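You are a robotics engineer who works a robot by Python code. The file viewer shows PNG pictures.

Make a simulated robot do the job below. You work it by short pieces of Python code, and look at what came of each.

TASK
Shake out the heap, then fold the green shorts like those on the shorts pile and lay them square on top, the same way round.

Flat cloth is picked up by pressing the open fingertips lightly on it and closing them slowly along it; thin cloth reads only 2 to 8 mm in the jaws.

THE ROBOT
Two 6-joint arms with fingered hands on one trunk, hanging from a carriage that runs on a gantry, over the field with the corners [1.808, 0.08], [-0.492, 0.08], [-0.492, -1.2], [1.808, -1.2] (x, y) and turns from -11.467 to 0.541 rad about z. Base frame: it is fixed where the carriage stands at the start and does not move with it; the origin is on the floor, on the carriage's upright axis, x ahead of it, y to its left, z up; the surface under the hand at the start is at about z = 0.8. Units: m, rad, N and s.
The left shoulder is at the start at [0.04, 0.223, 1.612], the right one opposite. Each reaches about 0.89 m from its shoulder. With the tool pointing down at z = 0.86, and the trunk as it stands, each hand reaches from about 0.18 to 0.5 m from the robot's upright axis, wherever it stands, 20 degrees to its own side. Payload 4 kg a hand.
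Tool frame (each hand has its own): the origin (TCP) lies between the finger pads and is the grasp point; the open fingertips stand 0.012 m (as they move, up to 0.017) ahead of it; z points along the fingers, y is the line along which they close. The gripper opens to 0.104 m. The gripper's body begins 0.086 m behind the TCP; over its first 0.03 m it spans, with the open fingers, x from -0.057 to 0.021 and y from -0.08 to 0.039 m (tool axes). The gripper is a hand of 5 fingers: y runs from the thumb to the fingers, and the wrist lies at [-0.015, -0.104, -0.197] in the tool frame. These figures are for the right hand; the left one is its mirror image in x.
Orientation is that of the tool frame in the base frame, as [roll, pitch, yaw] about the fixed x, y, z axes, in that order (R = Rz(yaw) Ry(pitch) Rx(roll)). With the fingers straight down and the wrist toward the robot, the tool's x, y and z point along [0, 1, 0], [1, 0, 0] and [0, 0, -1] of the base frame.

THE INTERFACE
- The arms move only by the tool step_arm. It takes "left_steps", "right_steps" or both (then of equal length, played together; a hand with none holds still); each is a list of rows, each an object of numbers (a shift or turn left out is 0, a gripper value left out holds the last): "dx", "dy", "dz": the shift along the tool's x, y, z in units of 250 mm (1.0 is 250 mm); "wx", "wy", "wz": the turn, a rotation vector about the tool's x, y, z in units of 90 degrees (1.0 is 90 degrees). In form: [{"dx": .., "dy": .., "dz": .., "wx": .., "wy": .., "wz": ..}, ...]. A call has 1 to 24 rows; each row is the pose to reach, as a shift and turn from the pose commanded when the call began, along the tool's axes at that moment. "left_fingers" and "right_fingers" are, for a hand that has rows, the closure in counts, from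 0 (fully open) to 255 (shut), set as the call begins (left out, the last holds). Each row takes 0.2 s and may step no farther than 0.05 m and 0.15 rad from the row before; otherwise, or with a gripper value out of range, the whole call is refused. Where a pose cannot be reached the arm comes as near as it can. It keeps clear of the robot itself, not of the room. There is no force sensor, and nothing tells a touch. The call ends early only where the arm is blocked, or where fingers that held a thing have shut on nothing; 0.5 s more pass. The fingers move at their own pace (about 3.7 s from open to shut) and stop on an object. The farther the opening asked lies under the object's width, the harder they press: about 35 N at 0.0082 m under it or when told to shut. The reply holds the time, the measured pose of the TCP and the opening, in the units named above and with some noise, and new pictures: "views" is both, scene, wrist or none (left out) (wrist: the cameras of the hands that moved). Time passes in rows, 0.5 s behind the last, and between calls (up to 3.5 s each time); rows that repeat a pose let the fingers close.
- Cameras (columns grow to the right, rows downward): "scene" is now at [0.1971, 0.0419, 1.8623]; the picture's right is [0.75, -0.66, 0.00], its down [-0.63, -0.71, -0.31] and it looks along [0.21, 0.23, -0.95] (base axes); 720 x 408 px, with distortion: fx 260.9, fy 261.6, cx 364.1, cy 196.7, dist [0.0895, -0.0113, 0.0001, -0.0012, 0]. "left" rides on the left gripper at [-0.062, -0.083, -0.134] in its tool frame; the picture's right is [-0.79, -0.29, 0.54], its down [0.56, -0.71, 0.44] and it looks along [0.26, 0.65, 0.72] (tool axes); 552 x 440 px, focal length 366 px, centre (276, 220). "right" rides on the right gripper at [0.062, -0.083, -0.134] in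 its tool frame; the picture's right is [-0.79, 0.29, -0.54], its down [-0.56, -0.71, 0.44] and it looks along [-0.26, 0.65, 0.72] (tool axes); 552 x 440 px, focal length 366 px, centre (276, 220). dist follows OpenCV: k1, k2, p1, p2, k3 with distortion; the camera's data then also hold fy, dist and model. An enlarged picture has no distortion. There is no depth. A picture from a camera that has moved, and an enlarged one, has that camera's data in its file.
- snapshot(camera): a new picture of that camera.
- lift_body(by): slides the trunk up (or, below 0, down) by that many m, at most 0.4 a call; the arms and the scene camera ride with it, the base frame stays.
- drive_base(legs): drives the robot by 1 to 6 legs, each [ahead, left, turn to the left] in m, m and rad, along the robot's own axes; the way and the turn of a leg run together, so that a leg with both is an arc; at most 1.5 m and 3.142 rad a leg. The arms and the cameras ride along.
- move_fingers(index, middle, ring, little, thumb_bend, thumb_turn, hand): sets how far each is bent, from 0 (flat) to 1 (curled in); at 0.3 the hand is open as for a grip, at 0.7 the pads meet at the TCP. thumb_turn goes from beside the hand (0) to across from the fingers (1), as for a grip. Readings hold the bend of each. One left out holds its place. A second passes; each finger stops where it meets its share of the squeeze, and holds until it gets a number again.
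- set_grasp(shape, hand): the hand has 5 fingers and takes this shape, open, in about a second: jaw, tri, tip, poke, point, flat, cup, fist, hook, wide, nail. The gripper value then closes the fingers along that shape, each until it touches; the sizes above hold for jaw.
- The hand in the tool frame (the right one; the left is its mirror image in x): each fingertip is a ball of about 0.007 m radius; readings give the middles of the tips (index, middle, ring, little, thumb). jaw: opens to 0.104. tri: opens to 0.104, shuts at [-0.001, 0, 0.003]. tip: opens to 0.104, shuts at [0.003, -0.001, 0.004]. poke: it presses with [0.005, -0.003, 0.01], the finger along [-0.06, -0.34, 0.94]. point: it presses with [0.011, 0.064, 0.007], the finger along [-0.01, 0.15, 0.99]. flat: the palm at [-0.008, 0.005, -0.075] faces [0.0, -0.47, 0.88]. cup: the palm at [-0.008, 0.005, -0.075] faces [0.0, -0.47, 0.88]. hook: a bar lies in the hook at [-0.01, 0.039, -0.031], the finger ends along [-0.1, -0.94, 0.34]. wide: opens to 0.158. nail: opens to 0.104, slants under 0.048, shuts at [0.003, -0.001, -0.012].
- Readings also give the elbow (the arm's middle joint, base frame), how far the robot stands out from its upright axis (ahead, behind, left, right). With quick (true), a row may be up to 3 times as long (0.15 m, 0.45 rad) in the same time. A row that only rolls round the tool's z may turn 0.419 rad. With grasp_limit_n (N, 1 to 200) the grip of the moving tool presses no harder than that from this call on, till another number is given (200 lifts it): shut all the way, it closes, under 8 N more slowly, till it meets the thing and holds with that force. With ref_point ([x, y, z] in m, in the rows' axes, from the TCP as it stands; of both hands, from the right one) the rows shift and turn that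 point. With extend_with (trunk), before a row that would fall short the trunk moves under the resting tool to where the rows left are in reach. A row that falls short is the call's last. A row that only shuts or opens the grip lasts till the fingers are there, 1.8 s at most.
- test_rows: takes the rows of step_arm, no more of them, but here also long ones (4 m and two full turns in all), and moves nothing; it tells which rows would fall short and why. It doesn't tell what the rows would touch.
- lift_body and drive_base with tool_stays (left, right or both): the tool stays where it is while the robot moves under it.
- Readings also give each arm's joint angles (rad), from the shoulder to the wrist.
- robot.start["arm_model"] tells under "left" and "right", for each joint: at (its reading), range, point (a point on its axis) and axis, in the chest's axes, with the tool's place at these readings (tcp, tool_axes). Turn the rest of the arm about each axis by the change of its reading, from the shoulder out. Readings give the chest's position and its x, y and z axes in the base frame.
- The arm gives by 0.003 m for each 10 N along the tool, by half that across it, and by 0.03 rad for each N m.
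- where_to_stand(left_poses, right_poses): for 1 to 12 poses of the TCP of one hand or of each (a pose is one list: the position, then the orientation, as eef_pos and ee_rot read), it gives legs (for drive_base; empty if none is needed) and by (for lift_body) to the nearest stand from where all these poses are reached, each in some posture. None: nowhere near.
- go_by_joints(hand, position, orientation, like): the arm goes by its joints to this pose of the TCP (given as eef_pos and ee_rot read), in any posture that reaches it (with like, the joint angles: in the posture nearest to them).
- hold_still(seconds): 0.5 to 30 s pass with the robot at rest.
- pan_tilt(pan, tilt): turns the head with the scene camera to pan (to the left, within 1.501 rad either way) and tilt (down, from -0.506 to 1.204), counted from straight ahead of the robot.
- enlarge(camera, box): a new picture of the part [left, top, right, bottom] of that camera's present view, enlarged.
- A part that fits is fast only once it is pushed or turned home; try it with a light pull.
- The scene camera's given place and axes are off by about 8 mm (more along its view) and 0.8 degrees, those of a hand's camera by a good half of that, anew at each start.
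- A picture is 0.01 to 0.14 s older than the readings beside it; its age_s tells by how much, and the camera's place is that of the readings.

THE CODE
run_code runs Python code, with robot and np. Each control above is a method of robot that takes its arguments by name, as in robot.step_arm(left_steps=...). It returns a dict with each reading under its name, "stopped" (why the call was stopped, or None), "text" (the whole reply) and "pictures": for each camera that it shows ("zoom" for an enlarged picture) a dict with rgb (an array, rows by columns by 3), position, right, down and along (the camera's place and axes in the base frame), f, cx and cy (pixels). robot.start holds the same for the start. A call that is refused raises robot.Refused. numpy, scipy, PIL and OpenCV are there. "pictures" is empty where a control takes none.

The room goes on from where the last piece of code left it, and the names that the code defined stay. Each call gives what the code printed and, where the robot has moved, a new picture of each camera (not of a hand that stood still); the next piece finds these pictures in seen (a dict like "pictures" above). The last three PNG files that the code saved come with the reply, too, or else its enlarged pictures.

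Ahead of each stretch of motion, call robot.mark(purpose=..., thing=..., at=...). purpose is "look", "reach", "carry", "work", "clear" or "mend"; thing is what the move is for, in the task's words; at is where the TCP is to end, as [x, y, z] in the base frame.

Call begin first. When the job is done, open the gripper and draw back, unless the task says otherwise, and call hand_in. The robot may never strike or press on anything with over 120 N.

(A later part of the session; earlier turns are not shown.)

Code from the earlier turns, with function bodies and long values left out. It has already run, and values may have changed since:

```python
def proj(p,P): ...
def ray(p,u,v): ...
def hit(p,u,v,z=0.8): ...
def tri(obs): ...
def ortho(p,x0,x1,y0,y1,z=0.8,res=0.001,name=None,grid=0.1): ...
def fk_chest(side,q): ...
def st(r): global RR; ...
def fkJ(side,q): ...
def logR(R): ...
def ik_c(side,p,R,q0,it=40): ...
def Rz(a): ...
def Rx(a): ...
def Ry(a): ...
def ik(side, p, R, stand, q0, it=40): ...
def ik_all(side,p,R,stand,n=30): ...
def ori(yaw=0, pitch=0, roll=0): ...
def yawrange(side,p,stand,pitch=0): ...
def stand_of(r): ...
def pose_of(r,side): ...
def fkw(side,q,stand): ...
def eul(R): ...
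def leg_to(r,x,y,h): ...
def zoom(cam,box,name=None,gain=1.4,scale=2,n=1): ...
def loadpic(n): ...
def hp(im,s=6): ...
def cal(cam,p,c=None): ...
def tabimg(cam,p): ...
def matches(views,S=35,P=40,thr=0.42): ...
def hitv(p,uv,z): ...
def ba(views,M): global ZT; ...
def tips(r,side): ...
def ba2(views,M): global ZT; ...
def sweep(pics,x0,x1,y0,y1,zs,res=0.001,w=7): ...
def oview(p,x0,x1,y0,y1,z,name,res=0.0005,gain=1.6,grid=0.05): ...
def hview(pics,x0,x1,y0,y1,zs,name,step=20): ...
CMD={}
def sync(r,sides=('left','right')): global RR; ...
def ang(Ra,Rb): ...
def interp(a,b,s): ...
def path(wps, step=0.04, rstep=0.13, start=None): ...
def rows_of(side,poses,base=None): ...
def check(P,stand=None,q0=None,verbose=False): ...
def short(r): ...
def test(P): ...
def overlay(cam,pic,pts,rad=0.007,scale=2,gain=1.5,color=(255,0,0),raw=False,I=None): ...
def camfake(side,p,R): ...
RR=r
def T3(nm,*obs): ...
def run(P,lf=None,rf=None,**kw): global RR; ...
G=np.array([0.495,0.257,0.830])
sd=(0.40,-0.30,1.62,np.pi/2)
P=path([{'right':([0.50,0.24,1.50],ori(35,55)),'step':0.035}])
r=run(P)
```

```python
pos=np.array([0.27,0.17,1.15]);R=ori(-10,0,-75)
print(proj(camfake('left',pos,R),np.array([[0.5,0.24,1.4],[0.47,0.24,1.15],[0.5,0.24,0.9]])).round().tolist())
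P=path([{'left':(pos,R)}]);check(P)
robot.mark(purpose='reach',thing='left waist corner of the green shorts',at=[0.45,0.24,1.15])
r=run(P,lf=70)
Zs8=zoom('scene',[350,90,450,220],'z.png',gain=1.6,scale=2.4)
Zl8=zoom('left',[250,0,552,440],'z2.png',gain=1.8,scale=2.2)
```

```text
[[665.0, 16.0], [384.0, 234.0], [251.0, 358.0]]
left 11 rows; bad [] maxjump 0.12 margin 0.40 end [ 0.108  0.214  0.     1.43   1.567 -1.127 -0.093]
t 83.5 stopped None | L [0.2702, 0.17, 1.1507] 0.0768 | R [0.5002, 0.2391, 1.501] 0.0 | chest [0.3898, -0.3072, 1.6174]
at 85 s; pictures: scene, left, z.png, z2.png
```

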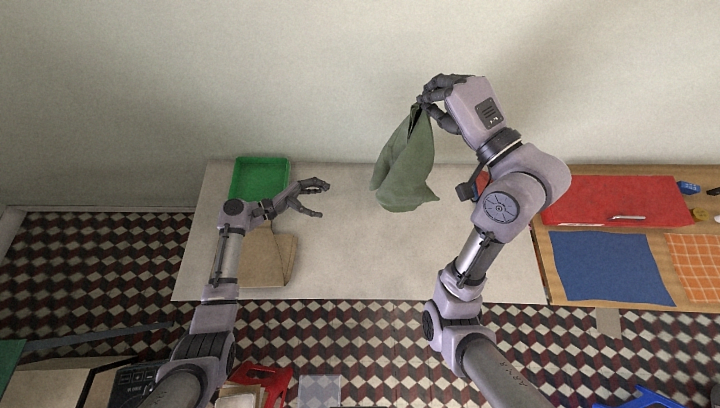

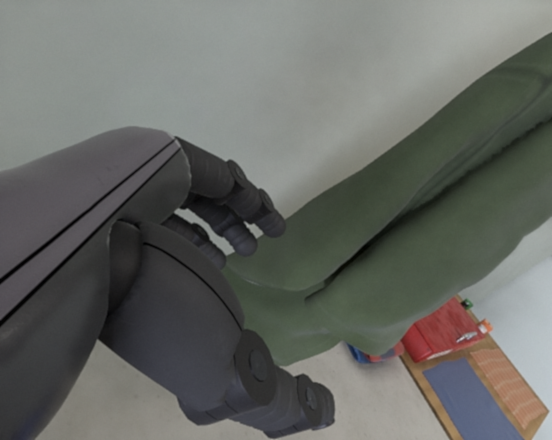

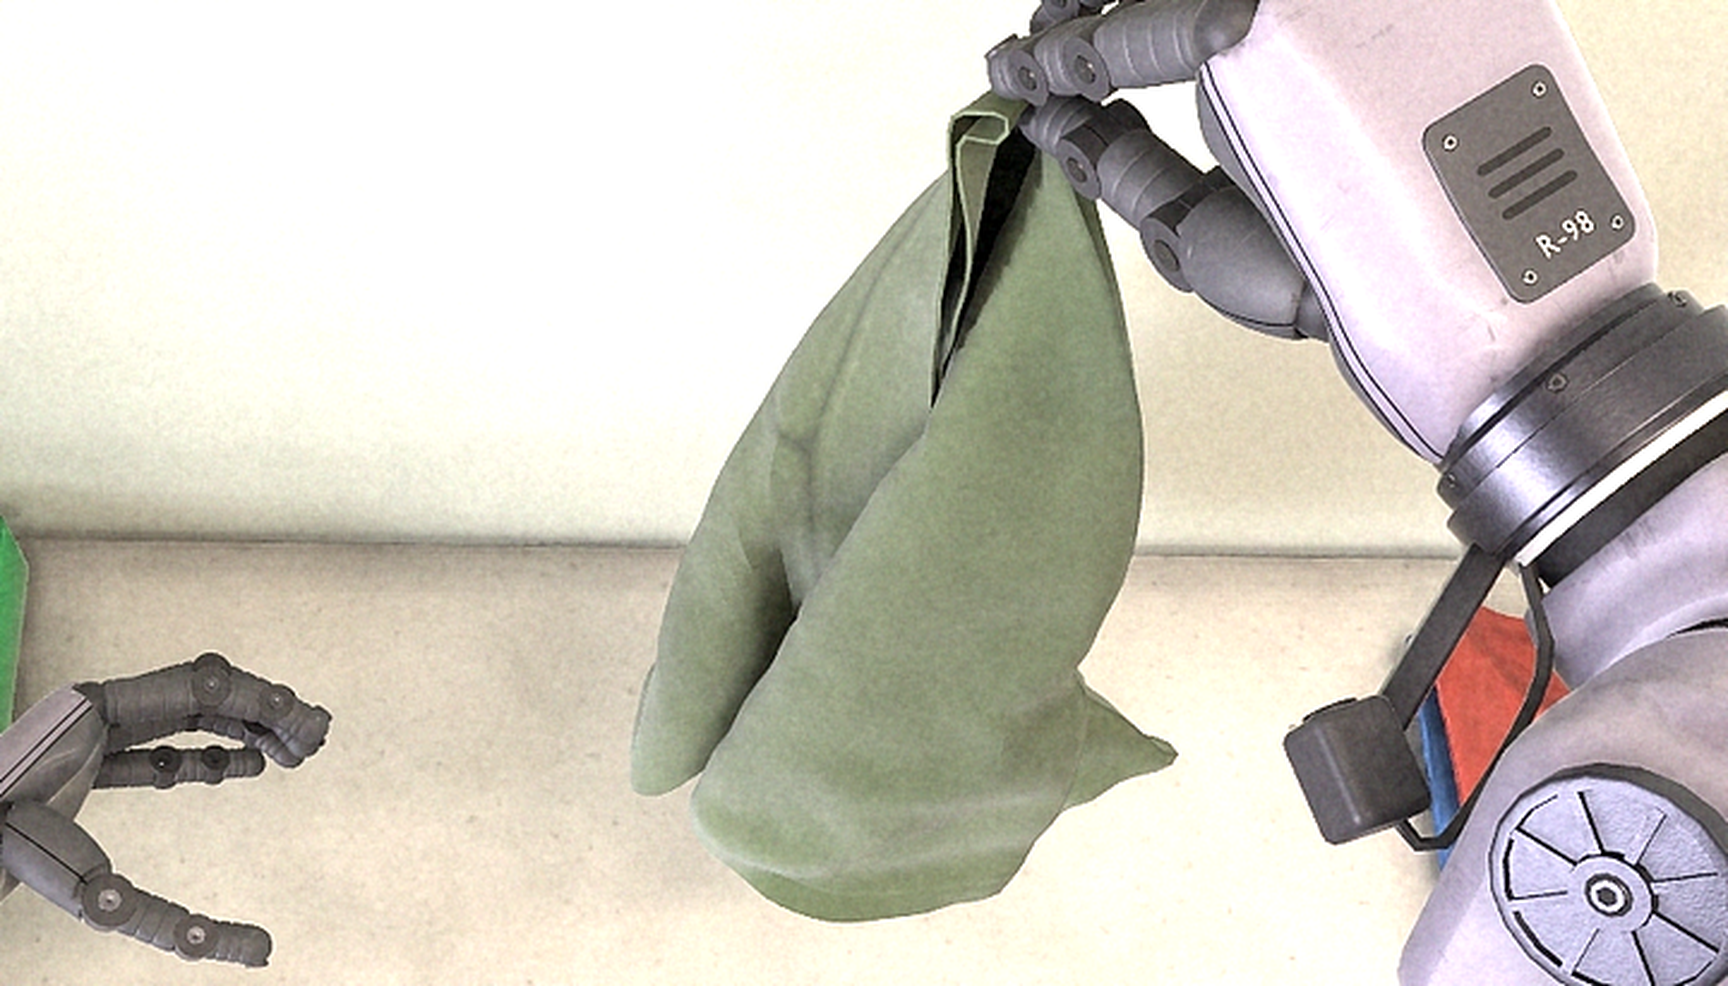

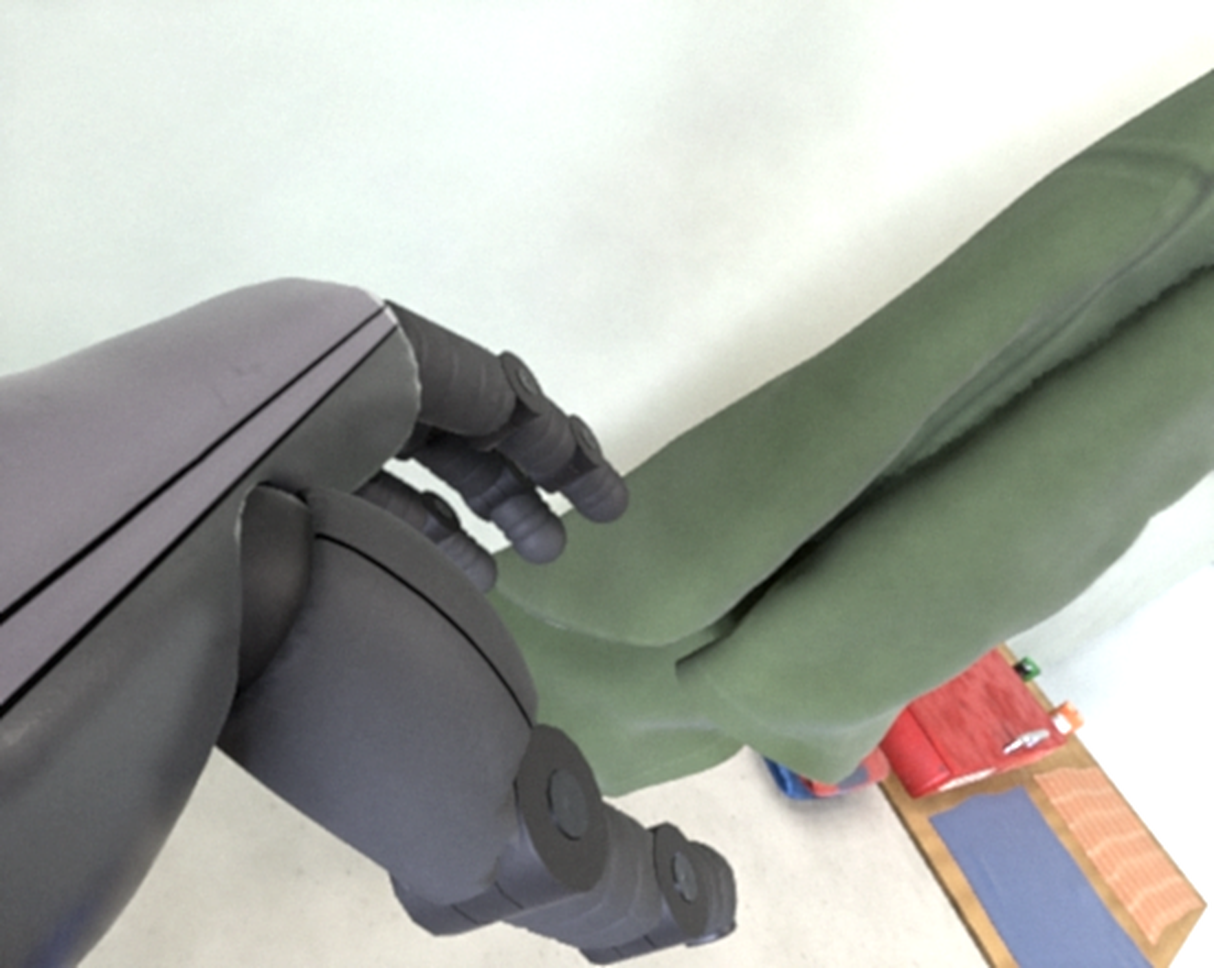

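```python
robot.mark(purpose='work',thing='the green shorts: shake them out',at=[0.50,0.24,1.50])
p0,R0=CMD['right']
seq=[(0.05,0.03,10),(0.05,0.03,10),(-0.04,-0.02,-8),(-0.04,-0.02,-8)]*3+[(0,0,0)]*2
P={'right':[(p0+[dx,0.01*(dz>0),dz],Rz(np.radians(a))@R0) for dz,dx,a in seq]}
check(P);print(robot.test_rows(right_steps=rows_of('right',P['right']))['text'])
```

```text
right 14 rows; bad [(2, np.float64(0.086)), (3, np.float64(0.086)), (6, np.float64(0.086)), (7, np.float64(0.086)), (10, np.float64(0.086)), (11, np.float64(0.086))] maxjump 0.58 margin 0.00 end [ 0.275 -0.117  0.     2.361  0.622 -1.176 -0.381]
right hand would fall short: row 3, 4, 7, 8, 11, 12 (row 3: the arm would meet the robot's body; short by 0.033 m and 0.105 rad; another posture of the arm reaches the last pose; with extend_with the robot looks for a place from which the rows are in reach)
right fingertips at the last pose, as now bent (base frame): [[0.492, 0.242, 1.501], [0.503, 0.253, 1.503], [0.522, 0.255, 1.501], [0.541, 0.257, 1.509], [0.501, 0.239, 1.491]]
at 86 s; pictures: scene
```

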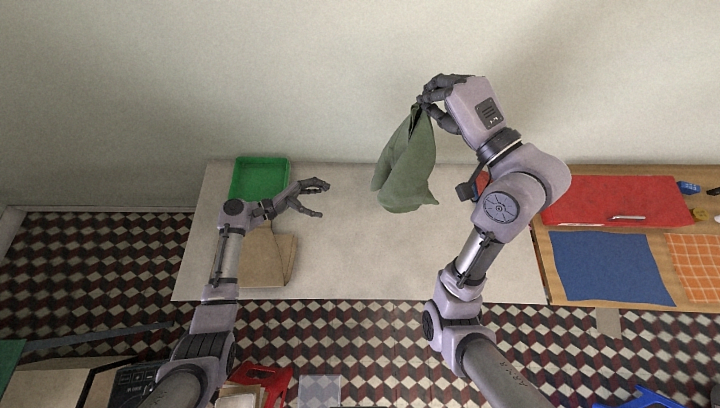

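```python
seq=[(0.07,0.10,10),(0.07,0.10,10),(-0.04,0.02,5),(-0.04,0.02,5)]*3+[(0,0.01,0)]*2
P={'right':[(p0+[dx,0.01,dz],Rz(np.radians(a))@R0) for dz,dx,a in seq]}
check(P);t=robot.test_rows(right_steps=rows_of('right',P['right']))['text'];print(t)
if t.startswith('every'):
    r=run(P,quick=True);r=robot.hold_still(seconds=2.5);RR=r
    Zs8=zoom('scene',[350,90,450,220],'z.png',gain=1.6,scale=2.4)
    Zl8=zoom('left',[250,0,552,440],'z2.png',gain=1.8,scale=2.2)
```

```text
right 14 rows; bad [] maxjump 0.82 margin 0.14 end [ 0.29  -0.049  0.     2.329  0.657 -1.134 -0.349]
every row is in reach
right fingertips at the last pose, as now bent (base frame): [[0.501, 0.252, 1.502], [0.513, 0.263, 1.503], [0.532, 0.265, 1.501], [0.551, 0.267, 1.509], [0.511, 0.248, 1.491]]
t 94.8 stopped None | L [0.2699, 0.1699, 1.1506] 0.0768 | R [0.5096, 0.2503, 1.5008] 0.0 | chest [0.3897, -0.3072, 1.6174]
at 99 s; pictures: scene, right, z.png, z2.png
```

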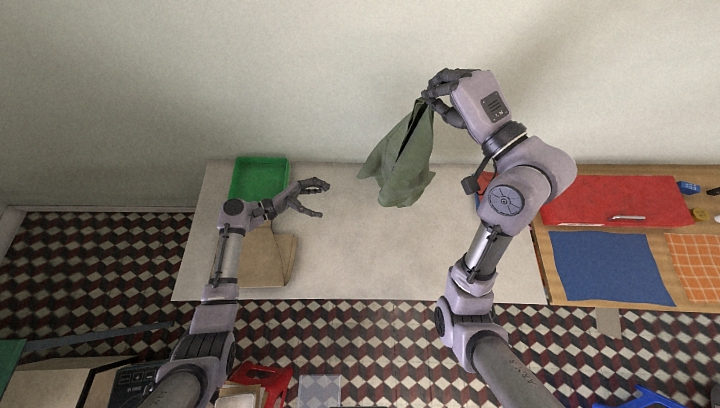

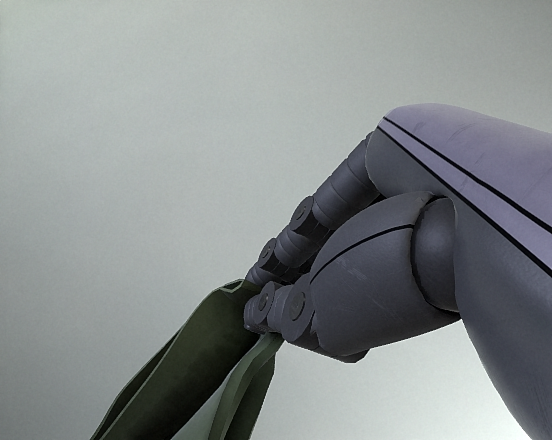

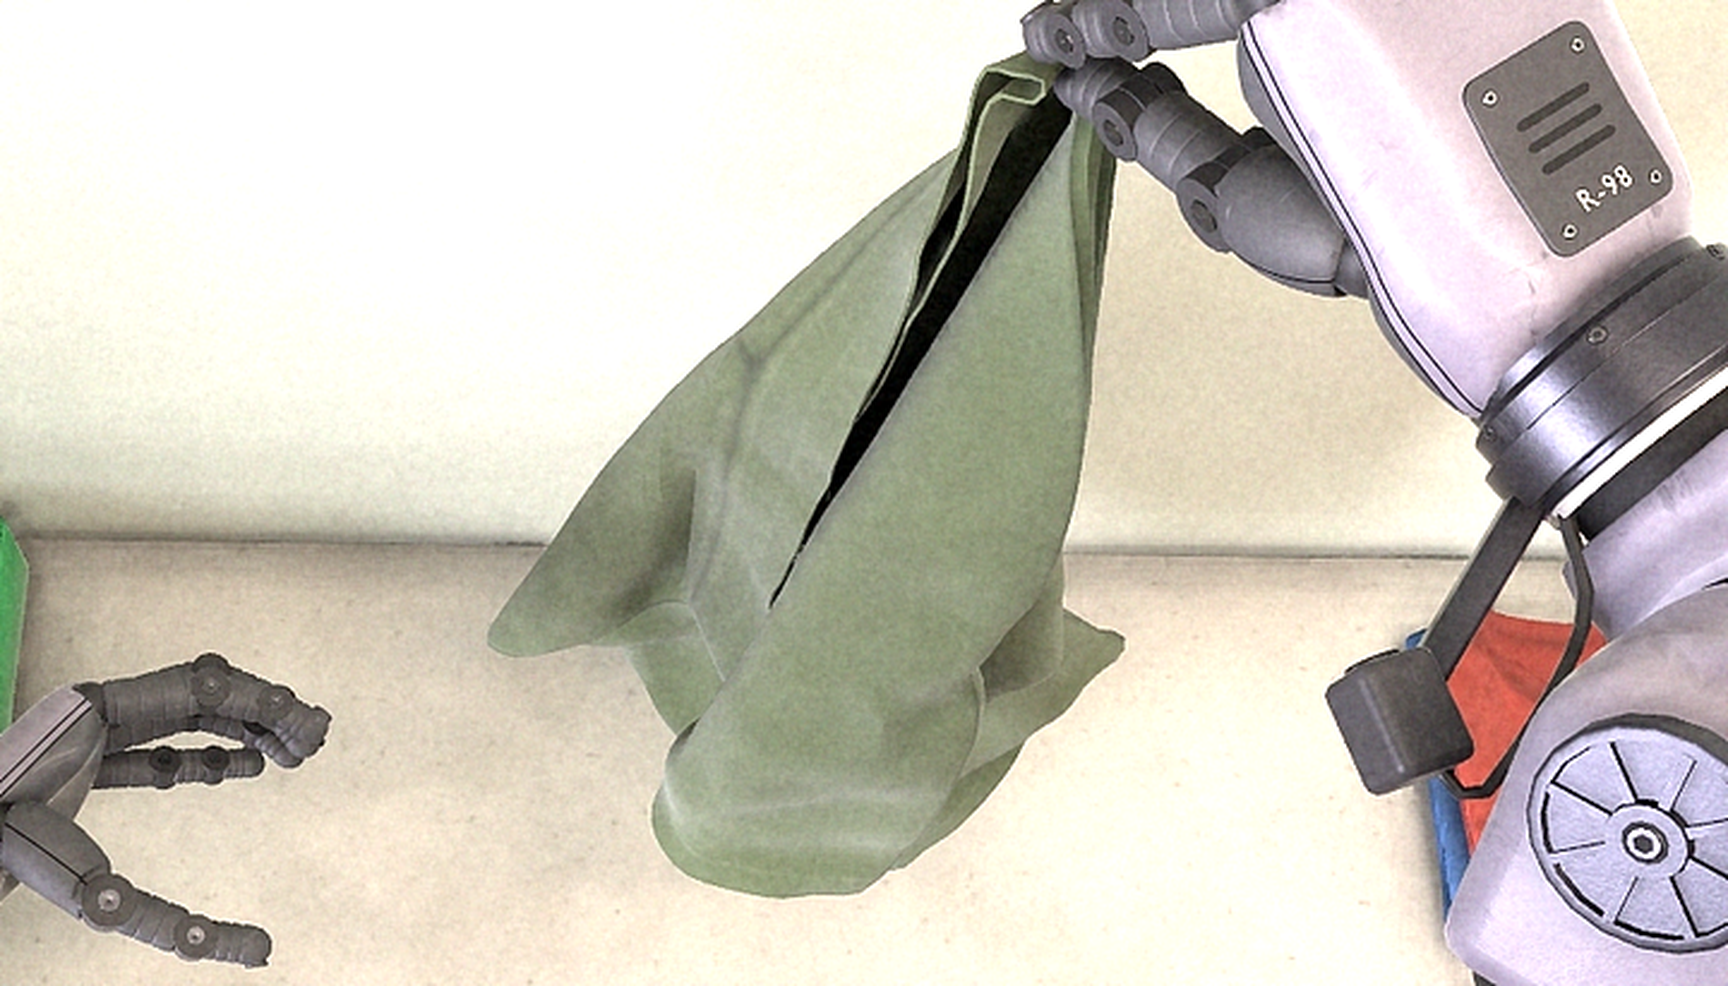

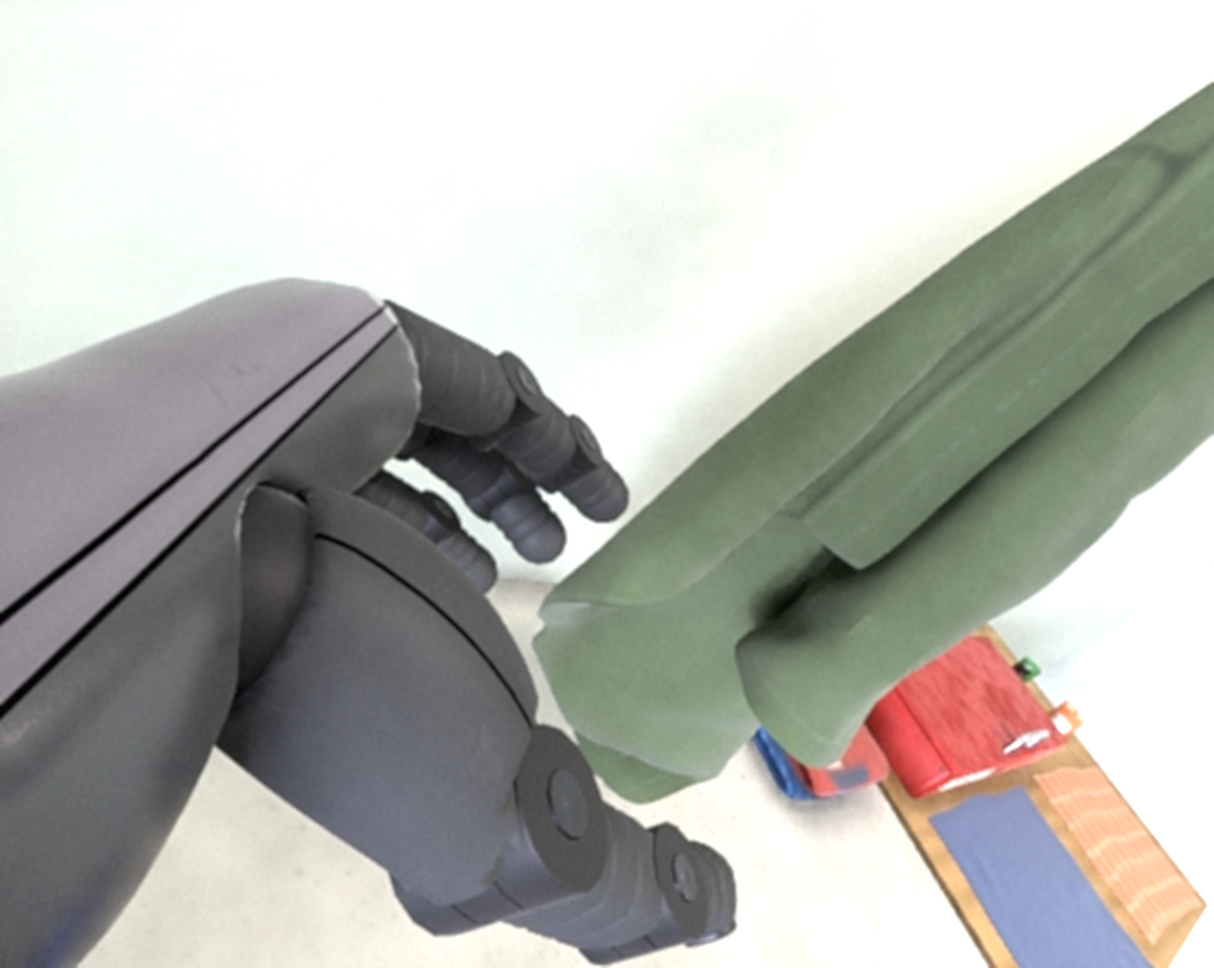

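```python
Zs9=zoom('scene',[355,150,415,200],'z.png',gain=1.8,scale=2)
Zl9=zoom('left',[280,190,430,320],'z2.png',gain=2.3,scale=2)
a=cal('scene',Zs8);b=cal('left',Zl8)
def T4(nm,u,v):
    X,e=tri([(a,u[0]/2.4,u[1]/2.4),(b,v[0]/2.2,v[1]/2.2)]);print(nm,X,[x.tolist() for x in e]);return X
T4('junction',(755,365),(1175,162));T4('seam end',(690,603),(803,515));T4('left tip',(492,640),(540,612));T4('front lobe',(660,800),(740,650));T4('front lobe low',(740,890),(825,765))
```

```text
junction [0.45  0.264 1.322] [[4.6, 9.4], [-2.7, -10.6]]
seam end [0.438 0.256 1.149] [[3.4, 14.0], [-4.3, -14.6]]
left tip [0.355 0.268 1.07 ] [[4.0, 19.7], [-5.3, -24.2]]
front lobe [0.424 0.208 1.094] [[-0.3, -1.9], [0.7, 2.1]]
front lobe low [0.458 0.166 1.085] [[-0.1, 3.6], [-1.1, -4.2]]
at 104 s; pictures: z.png, z2.png
```

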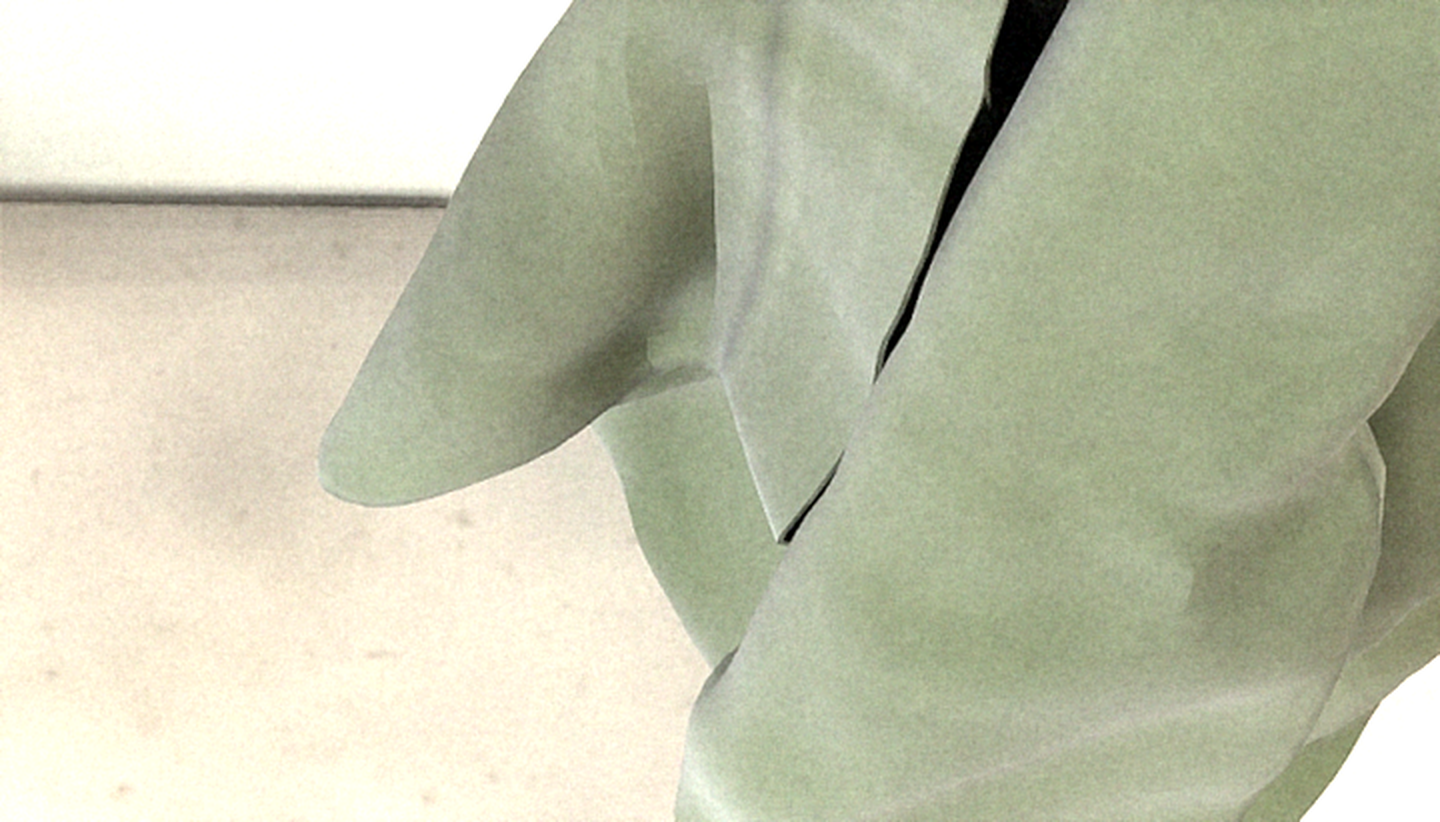

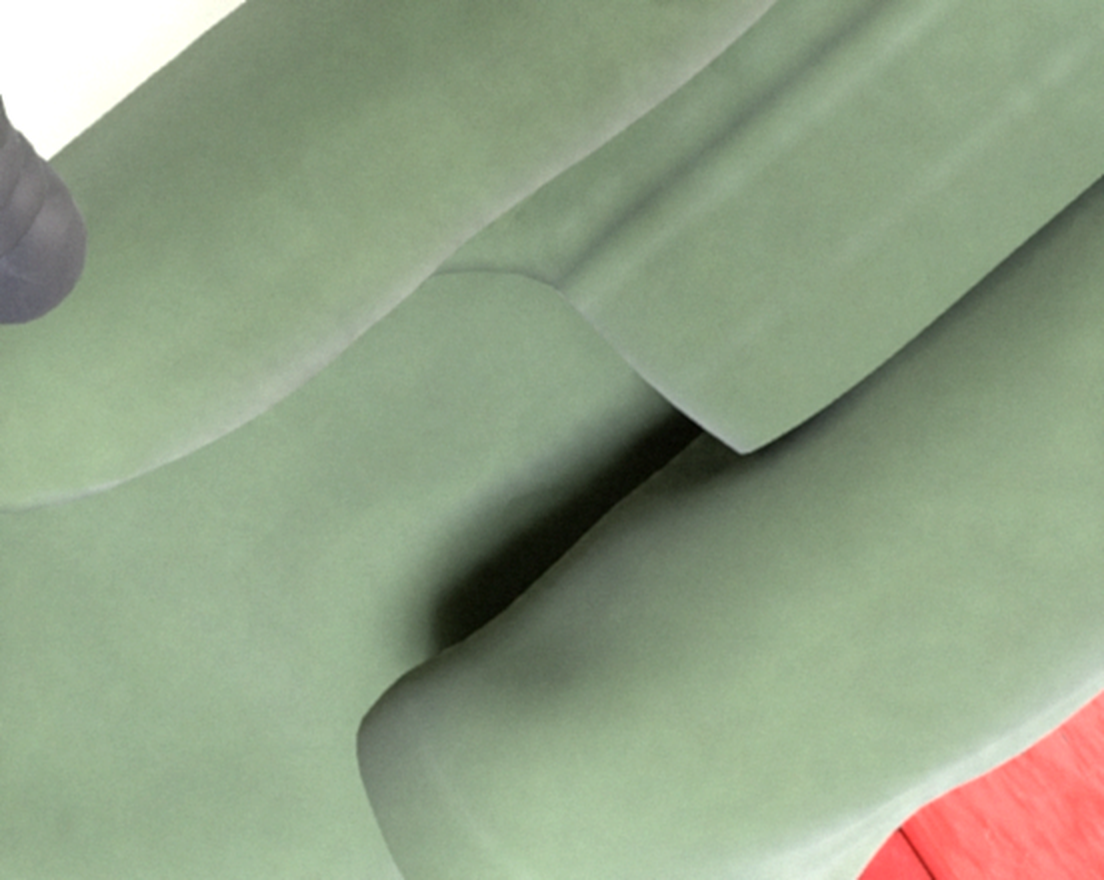

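```python
robot.mark(purpose='work',thing='the green shorts: lay them so that the left waist corner is on top',at=[0.83,0.24,0.94])
r=robot.drive_base(legs=[leg_to(RR,0.17,-0.42,stand_of(RR)[3])]);sync(r);short(r)
r=robot.hold_still(seconds=3);RR=r
Zs8=zoom('scene',[350,90,450,220],'z.png',gain=1.6,scale=2)
Zl8=zoom('left',[250,0,552,440],'z2.png',gain=1.8,scale=1.6)
```

```text
t 106.0 stopped None | L [0.0507, 0.0601, 1.1505] 0.0768 | R [0.2902, 0.1405, 1.5008] 0.0 | chest [0.1703, -0.4169, 1.6174]
at 111 s; pictures: scene, right, left, z.png, z2.png
```

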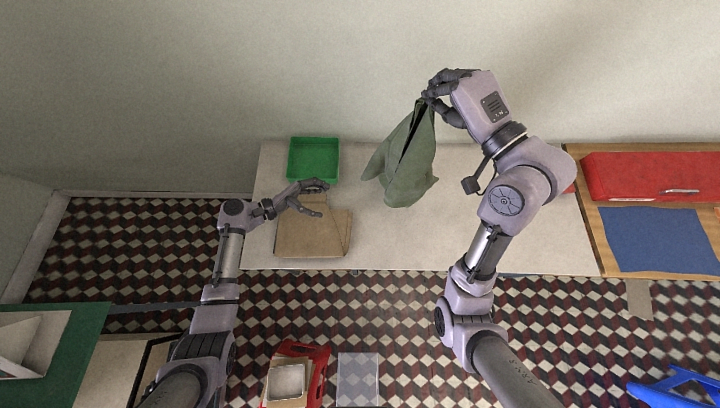

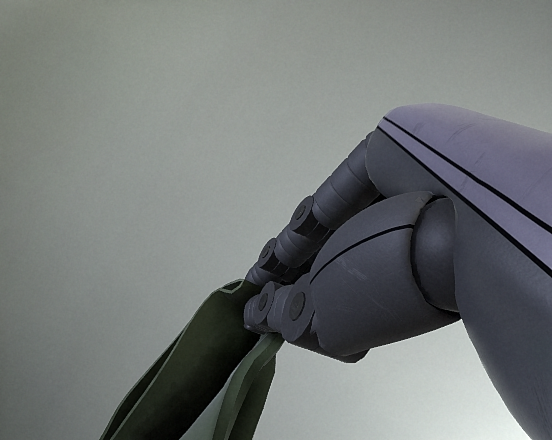

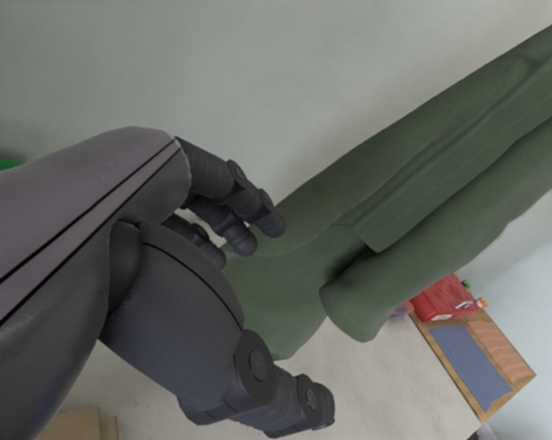

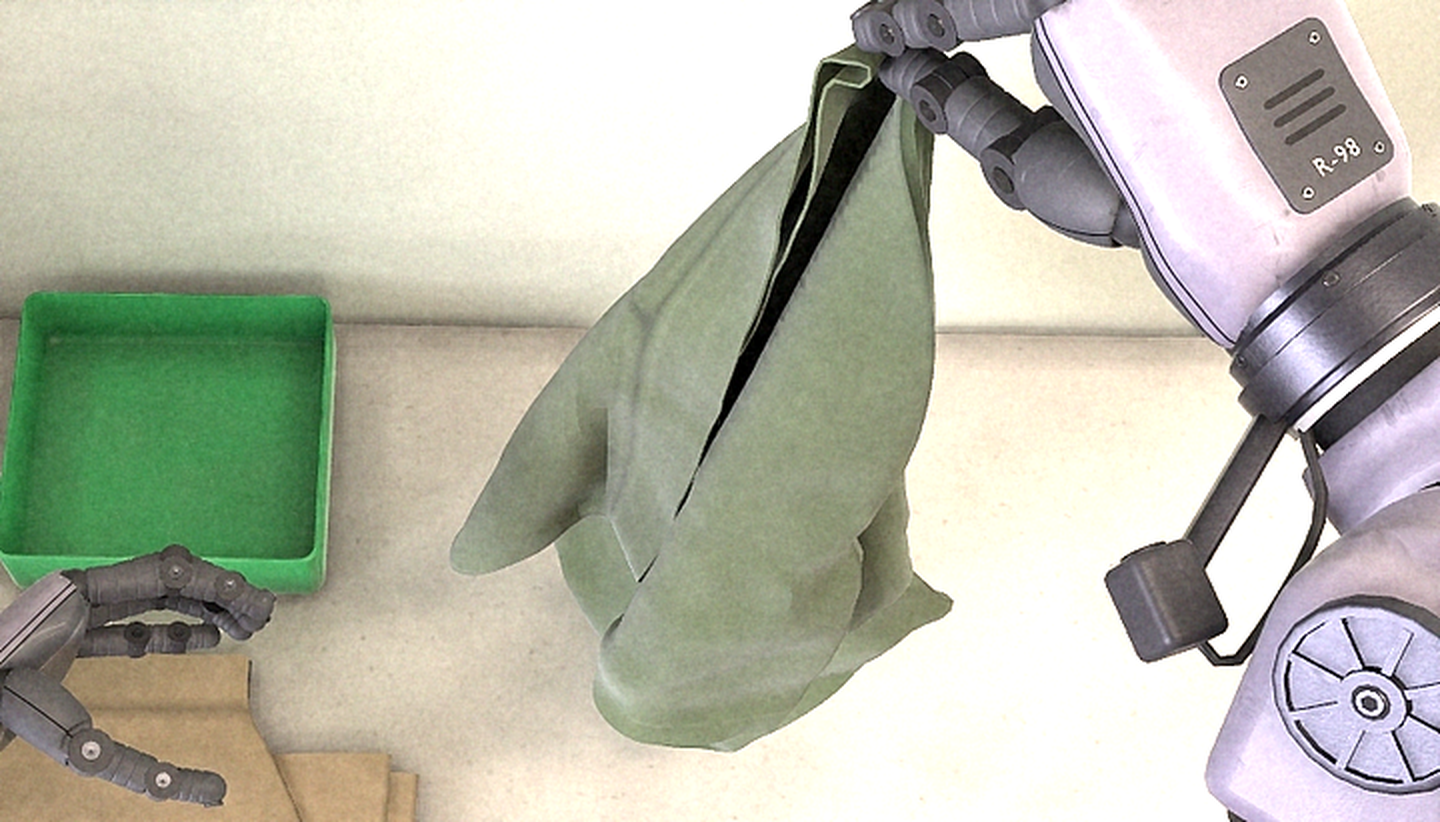

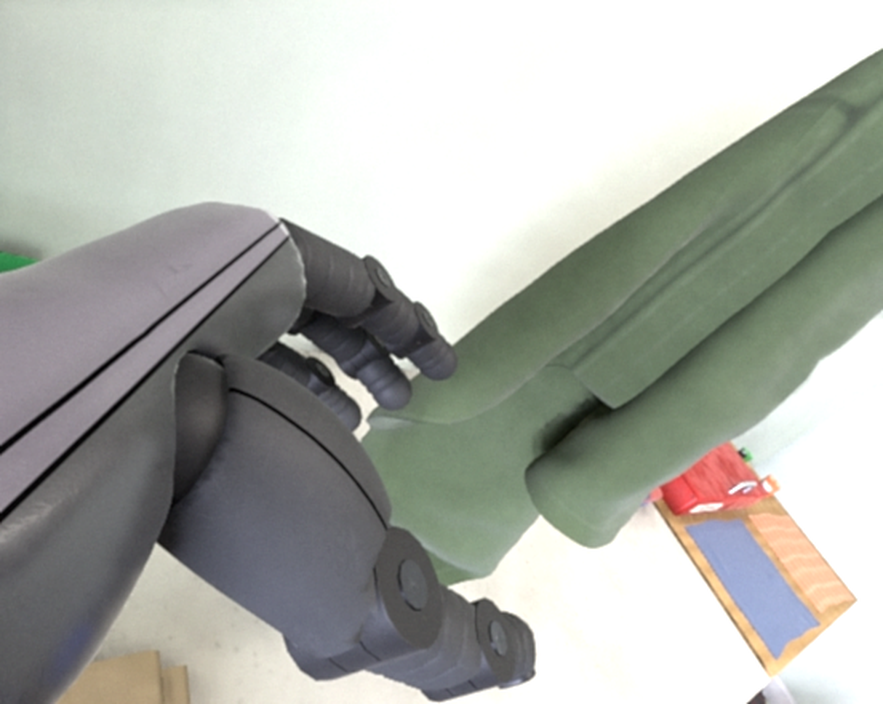

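```python
P=path([{'right':([0.31,0.135,1.43],ori(35,50)),'step':0.03},{'right':([0.50,0.14,1.17],ori(35,40)),'step':0.03}]);check(P)
r=run(P)
r=robot.drive_base(legs=[leg_to(RR,0.30,-0.375,stand_of(RR)[3])]);sync(r);short(r)
Z=zoom('scene',[330,130,530,270],'z.png',gain=1.5,scale=2)
```

```text
right 14 rows; bad [] maxjump 0.13 margin 0.18 end [ 0.045  0.599  0.     1.525  1.785 -0.663 -1.258]
t 118.2 stopped None | L [0.0499, 0.0601, 1.1506] 0.0768 | R [0.5002, 0.1396, 1.1695] 0.0 | chest [0.1698, -0.417, 1.6174]
t 120.0 stopped None | L [0.1783, 0.1017, 1.1506] 0.0768 | R [0.6287, 0.1813, 1.1696] 0.0 | chest [0.2982, -0.3754, 1.6174]
at 121 s; pictures: scene, right, left, z.png
```

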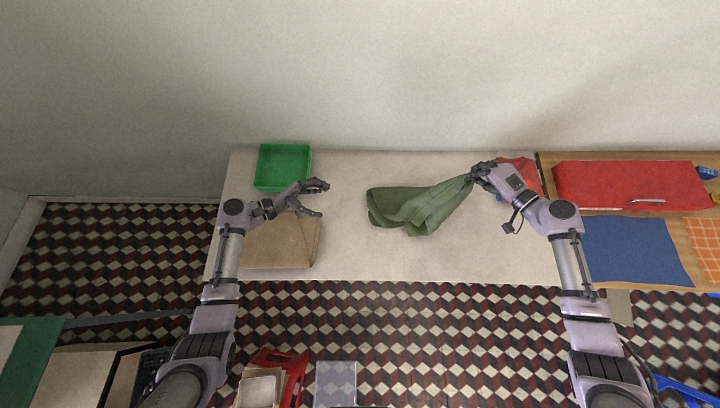

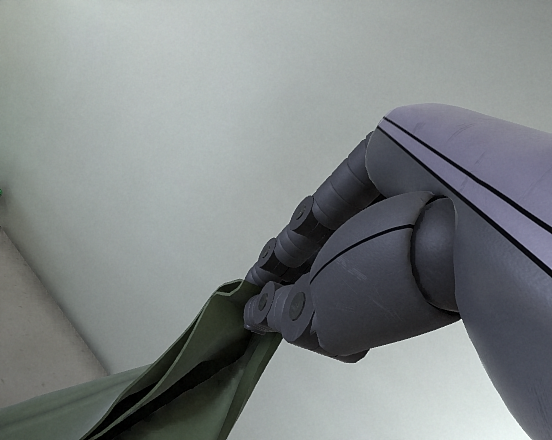

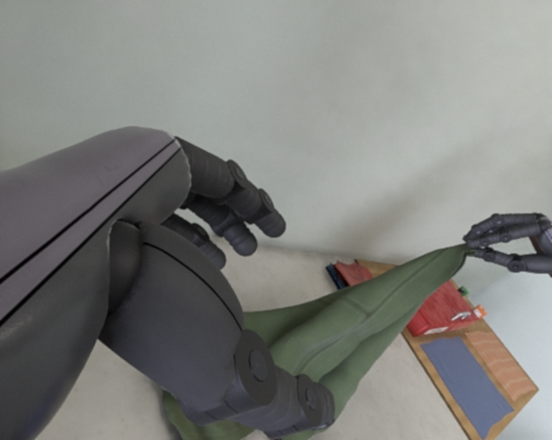

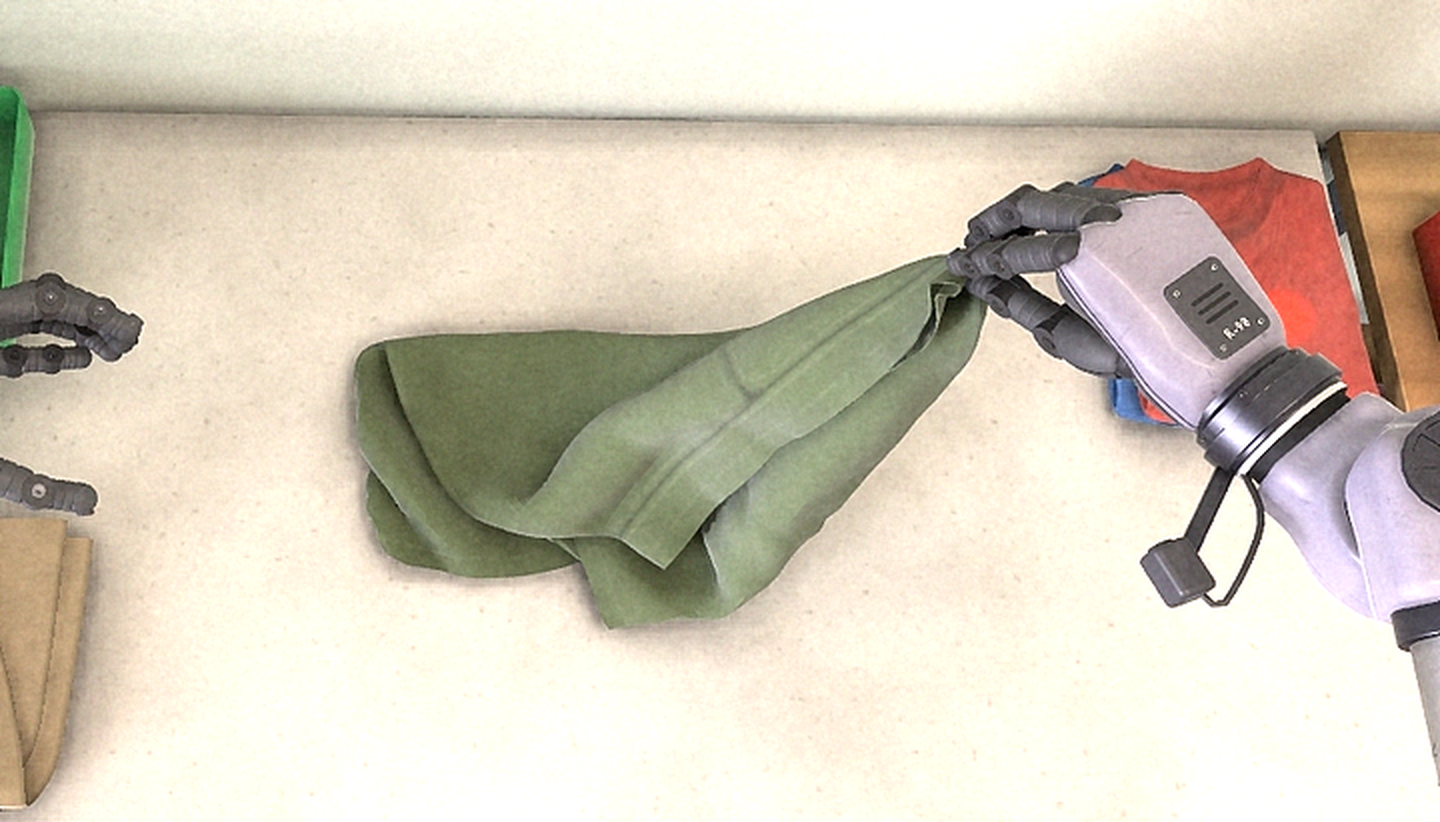

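```python
sd=(0.51,-0.30,1.47,np.pi/2)
q=check({'right':[CMD['right']]},sd)
P=path([{'right':([0.79,0.215,0.97],ori(65,35)),'step':0.03}]);check(P,sd,q)
print(ik_all('left',[0.47,0.13,0.85],ori(-70,30),sd))
robot.mark(purpose='work',thing='the green shorts: lay the waistband down',at=[0.79,0.215,0.97])
r=robot.drive_base(legs=[leg_to(RR,0.51,-0.30,stand_of(RR)[3])],tool_stays='right');sync(r);short(r)
r=robot.lift_body(by=-0.145,tool_stays='right');sync(r);short(r)
P=path([{'right':([0.79,0.215,0.97],ori(65,35)),'step':0.03},]);check(P)
r=run(P)
Zs10=zoom('scene',[290,170,490,290],'z.png',gain=1.5,scale=2)
```

```text
right 1 rows; bad [] maxjump 1.15 margin 0.06 end [-0.104 -0.129  0.     2.328  0.643 -1.103 -0.631]
right 9 rows; bad [] maxjump 0.22 margin 0.23 end [ 0.285  0.473  0.     1.158  1.722 -1.305 -1.575]
[array([ 0.091, -0.044,  0.   ,  1.235,  1.191, -1.145, -1.668]), array([ 0.134,  0.014,  0.   ,  0.777, -1.693,  1.071,  1.016])]
t 126.2 stopped None | L [0.4014, 0.1795, 1.1508] 0.0768 | R [0.6397, 0.1823, 1.1699] 0.0 | chest [0.5185, -0.2984, 1.6174]
t 129.1 stopped None | L [0.401, 0.1787, 1.0063] 0.0768 | R [0.6396, 0.182, 1.1705] 0.0 | chest [0.5185, -0.2989, 1.4725]
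right 9 rows; bad [] maxjump 0.21 margin 0.25 end [ 0.267  0.465  0.     1.182  1.716 -1.289 -1.567]
t 131.6 stopped None | L [0.4011, 0.1787, 1.0058] 0.0768 | R [0.79, 0.2145, 0.9692] 0.0 | chest [0.5184, -0.2989, 1.4725]
at 132 s; pictures: scene, right, left, z.png
```

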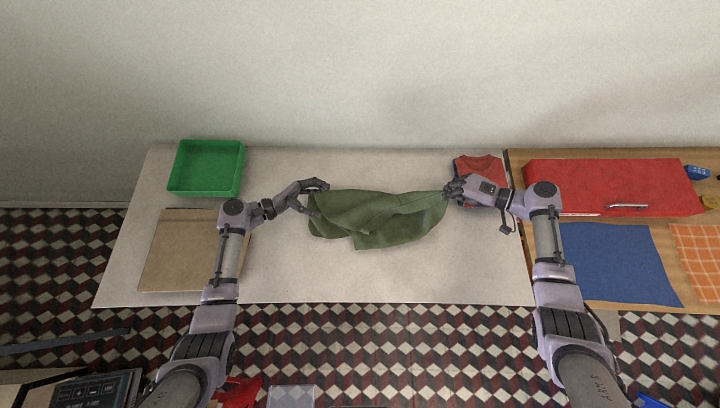

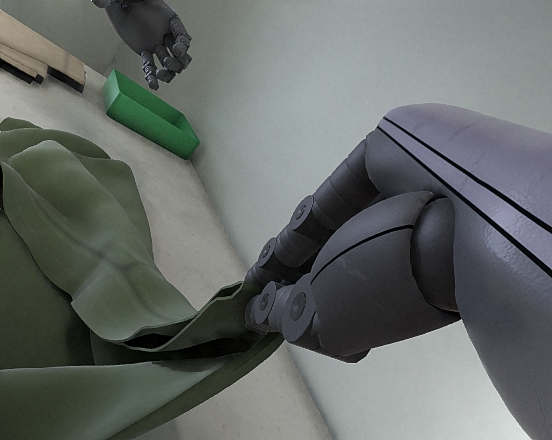

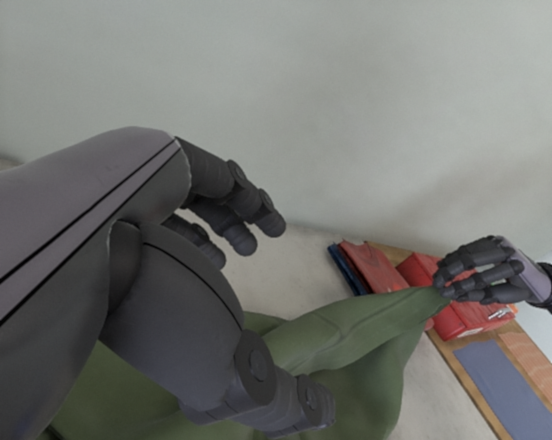

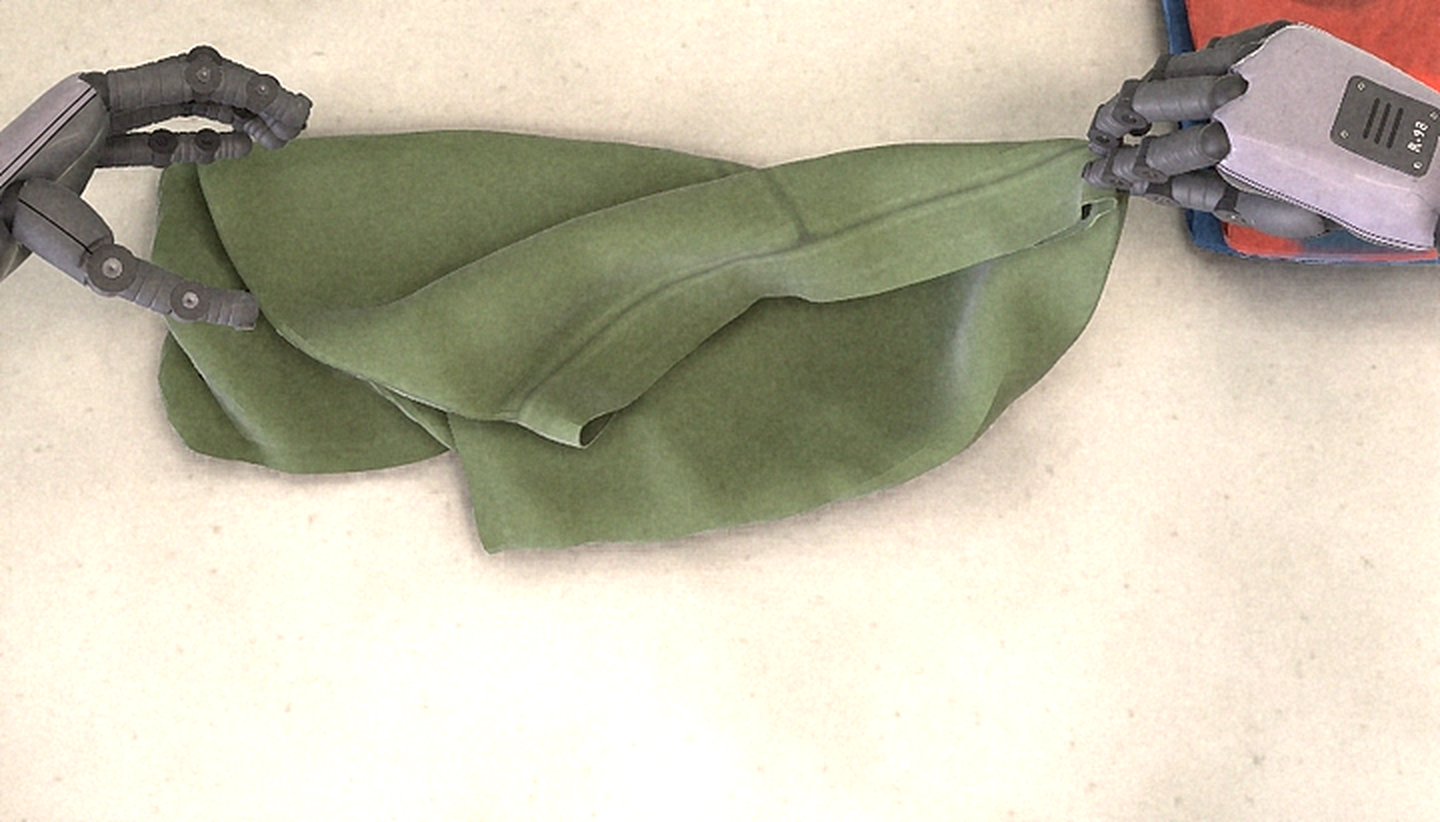

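```python
a=cal('scene',Zs10)
for z in [0.815,0.83]:
    print([hit(a,u/2,v/2,z) for u,v in [(585,445),(520,418),(615,412),(560,360),(640,300)]])
Zs11=zoom('scene',[330,215,380,250],'z.png',gain=1.8,n=2)
G=np.array([0.487,0.135,0.83]);RG=ori(-55,10)
P=path([{'left':(G+[-0.02,-0.012,0.085],RG)}]);check(path([{'left':(G+[-0.02,-0.012,0.085],RG)},{'left':(G,RG)}]))
```

```text
[array([0.549, 0.117, 0.815]), array([0.515, 0.131, 0.815]), array([0.564, 0.134, 0.815]), array([0.536, 0.162, 0.815]), array([0.578, 0.196, 0.815])]
[array([0.548, 0.114, 0.83 ]), array([0.515, 0.127, 0.83 ]), array([0.564, 0.131, 0.83 ]), array([0.535, 0.158, 0.83 ]), array([0.577, 0.191, 0.83 ])]
left 15 rows; bad [(10, np.float64(0.035)), (11, np.float64(0.073)), (12, np.float64(0.068)), (13, np.float64(0.063)), (14, np.float64(0.056))] maxjump 0.14 margin 0.00 end [ 0.025 -0.19   0.     1.337  0.511 -0.953 -1.235]
at 132 s; pictures: z.png
```

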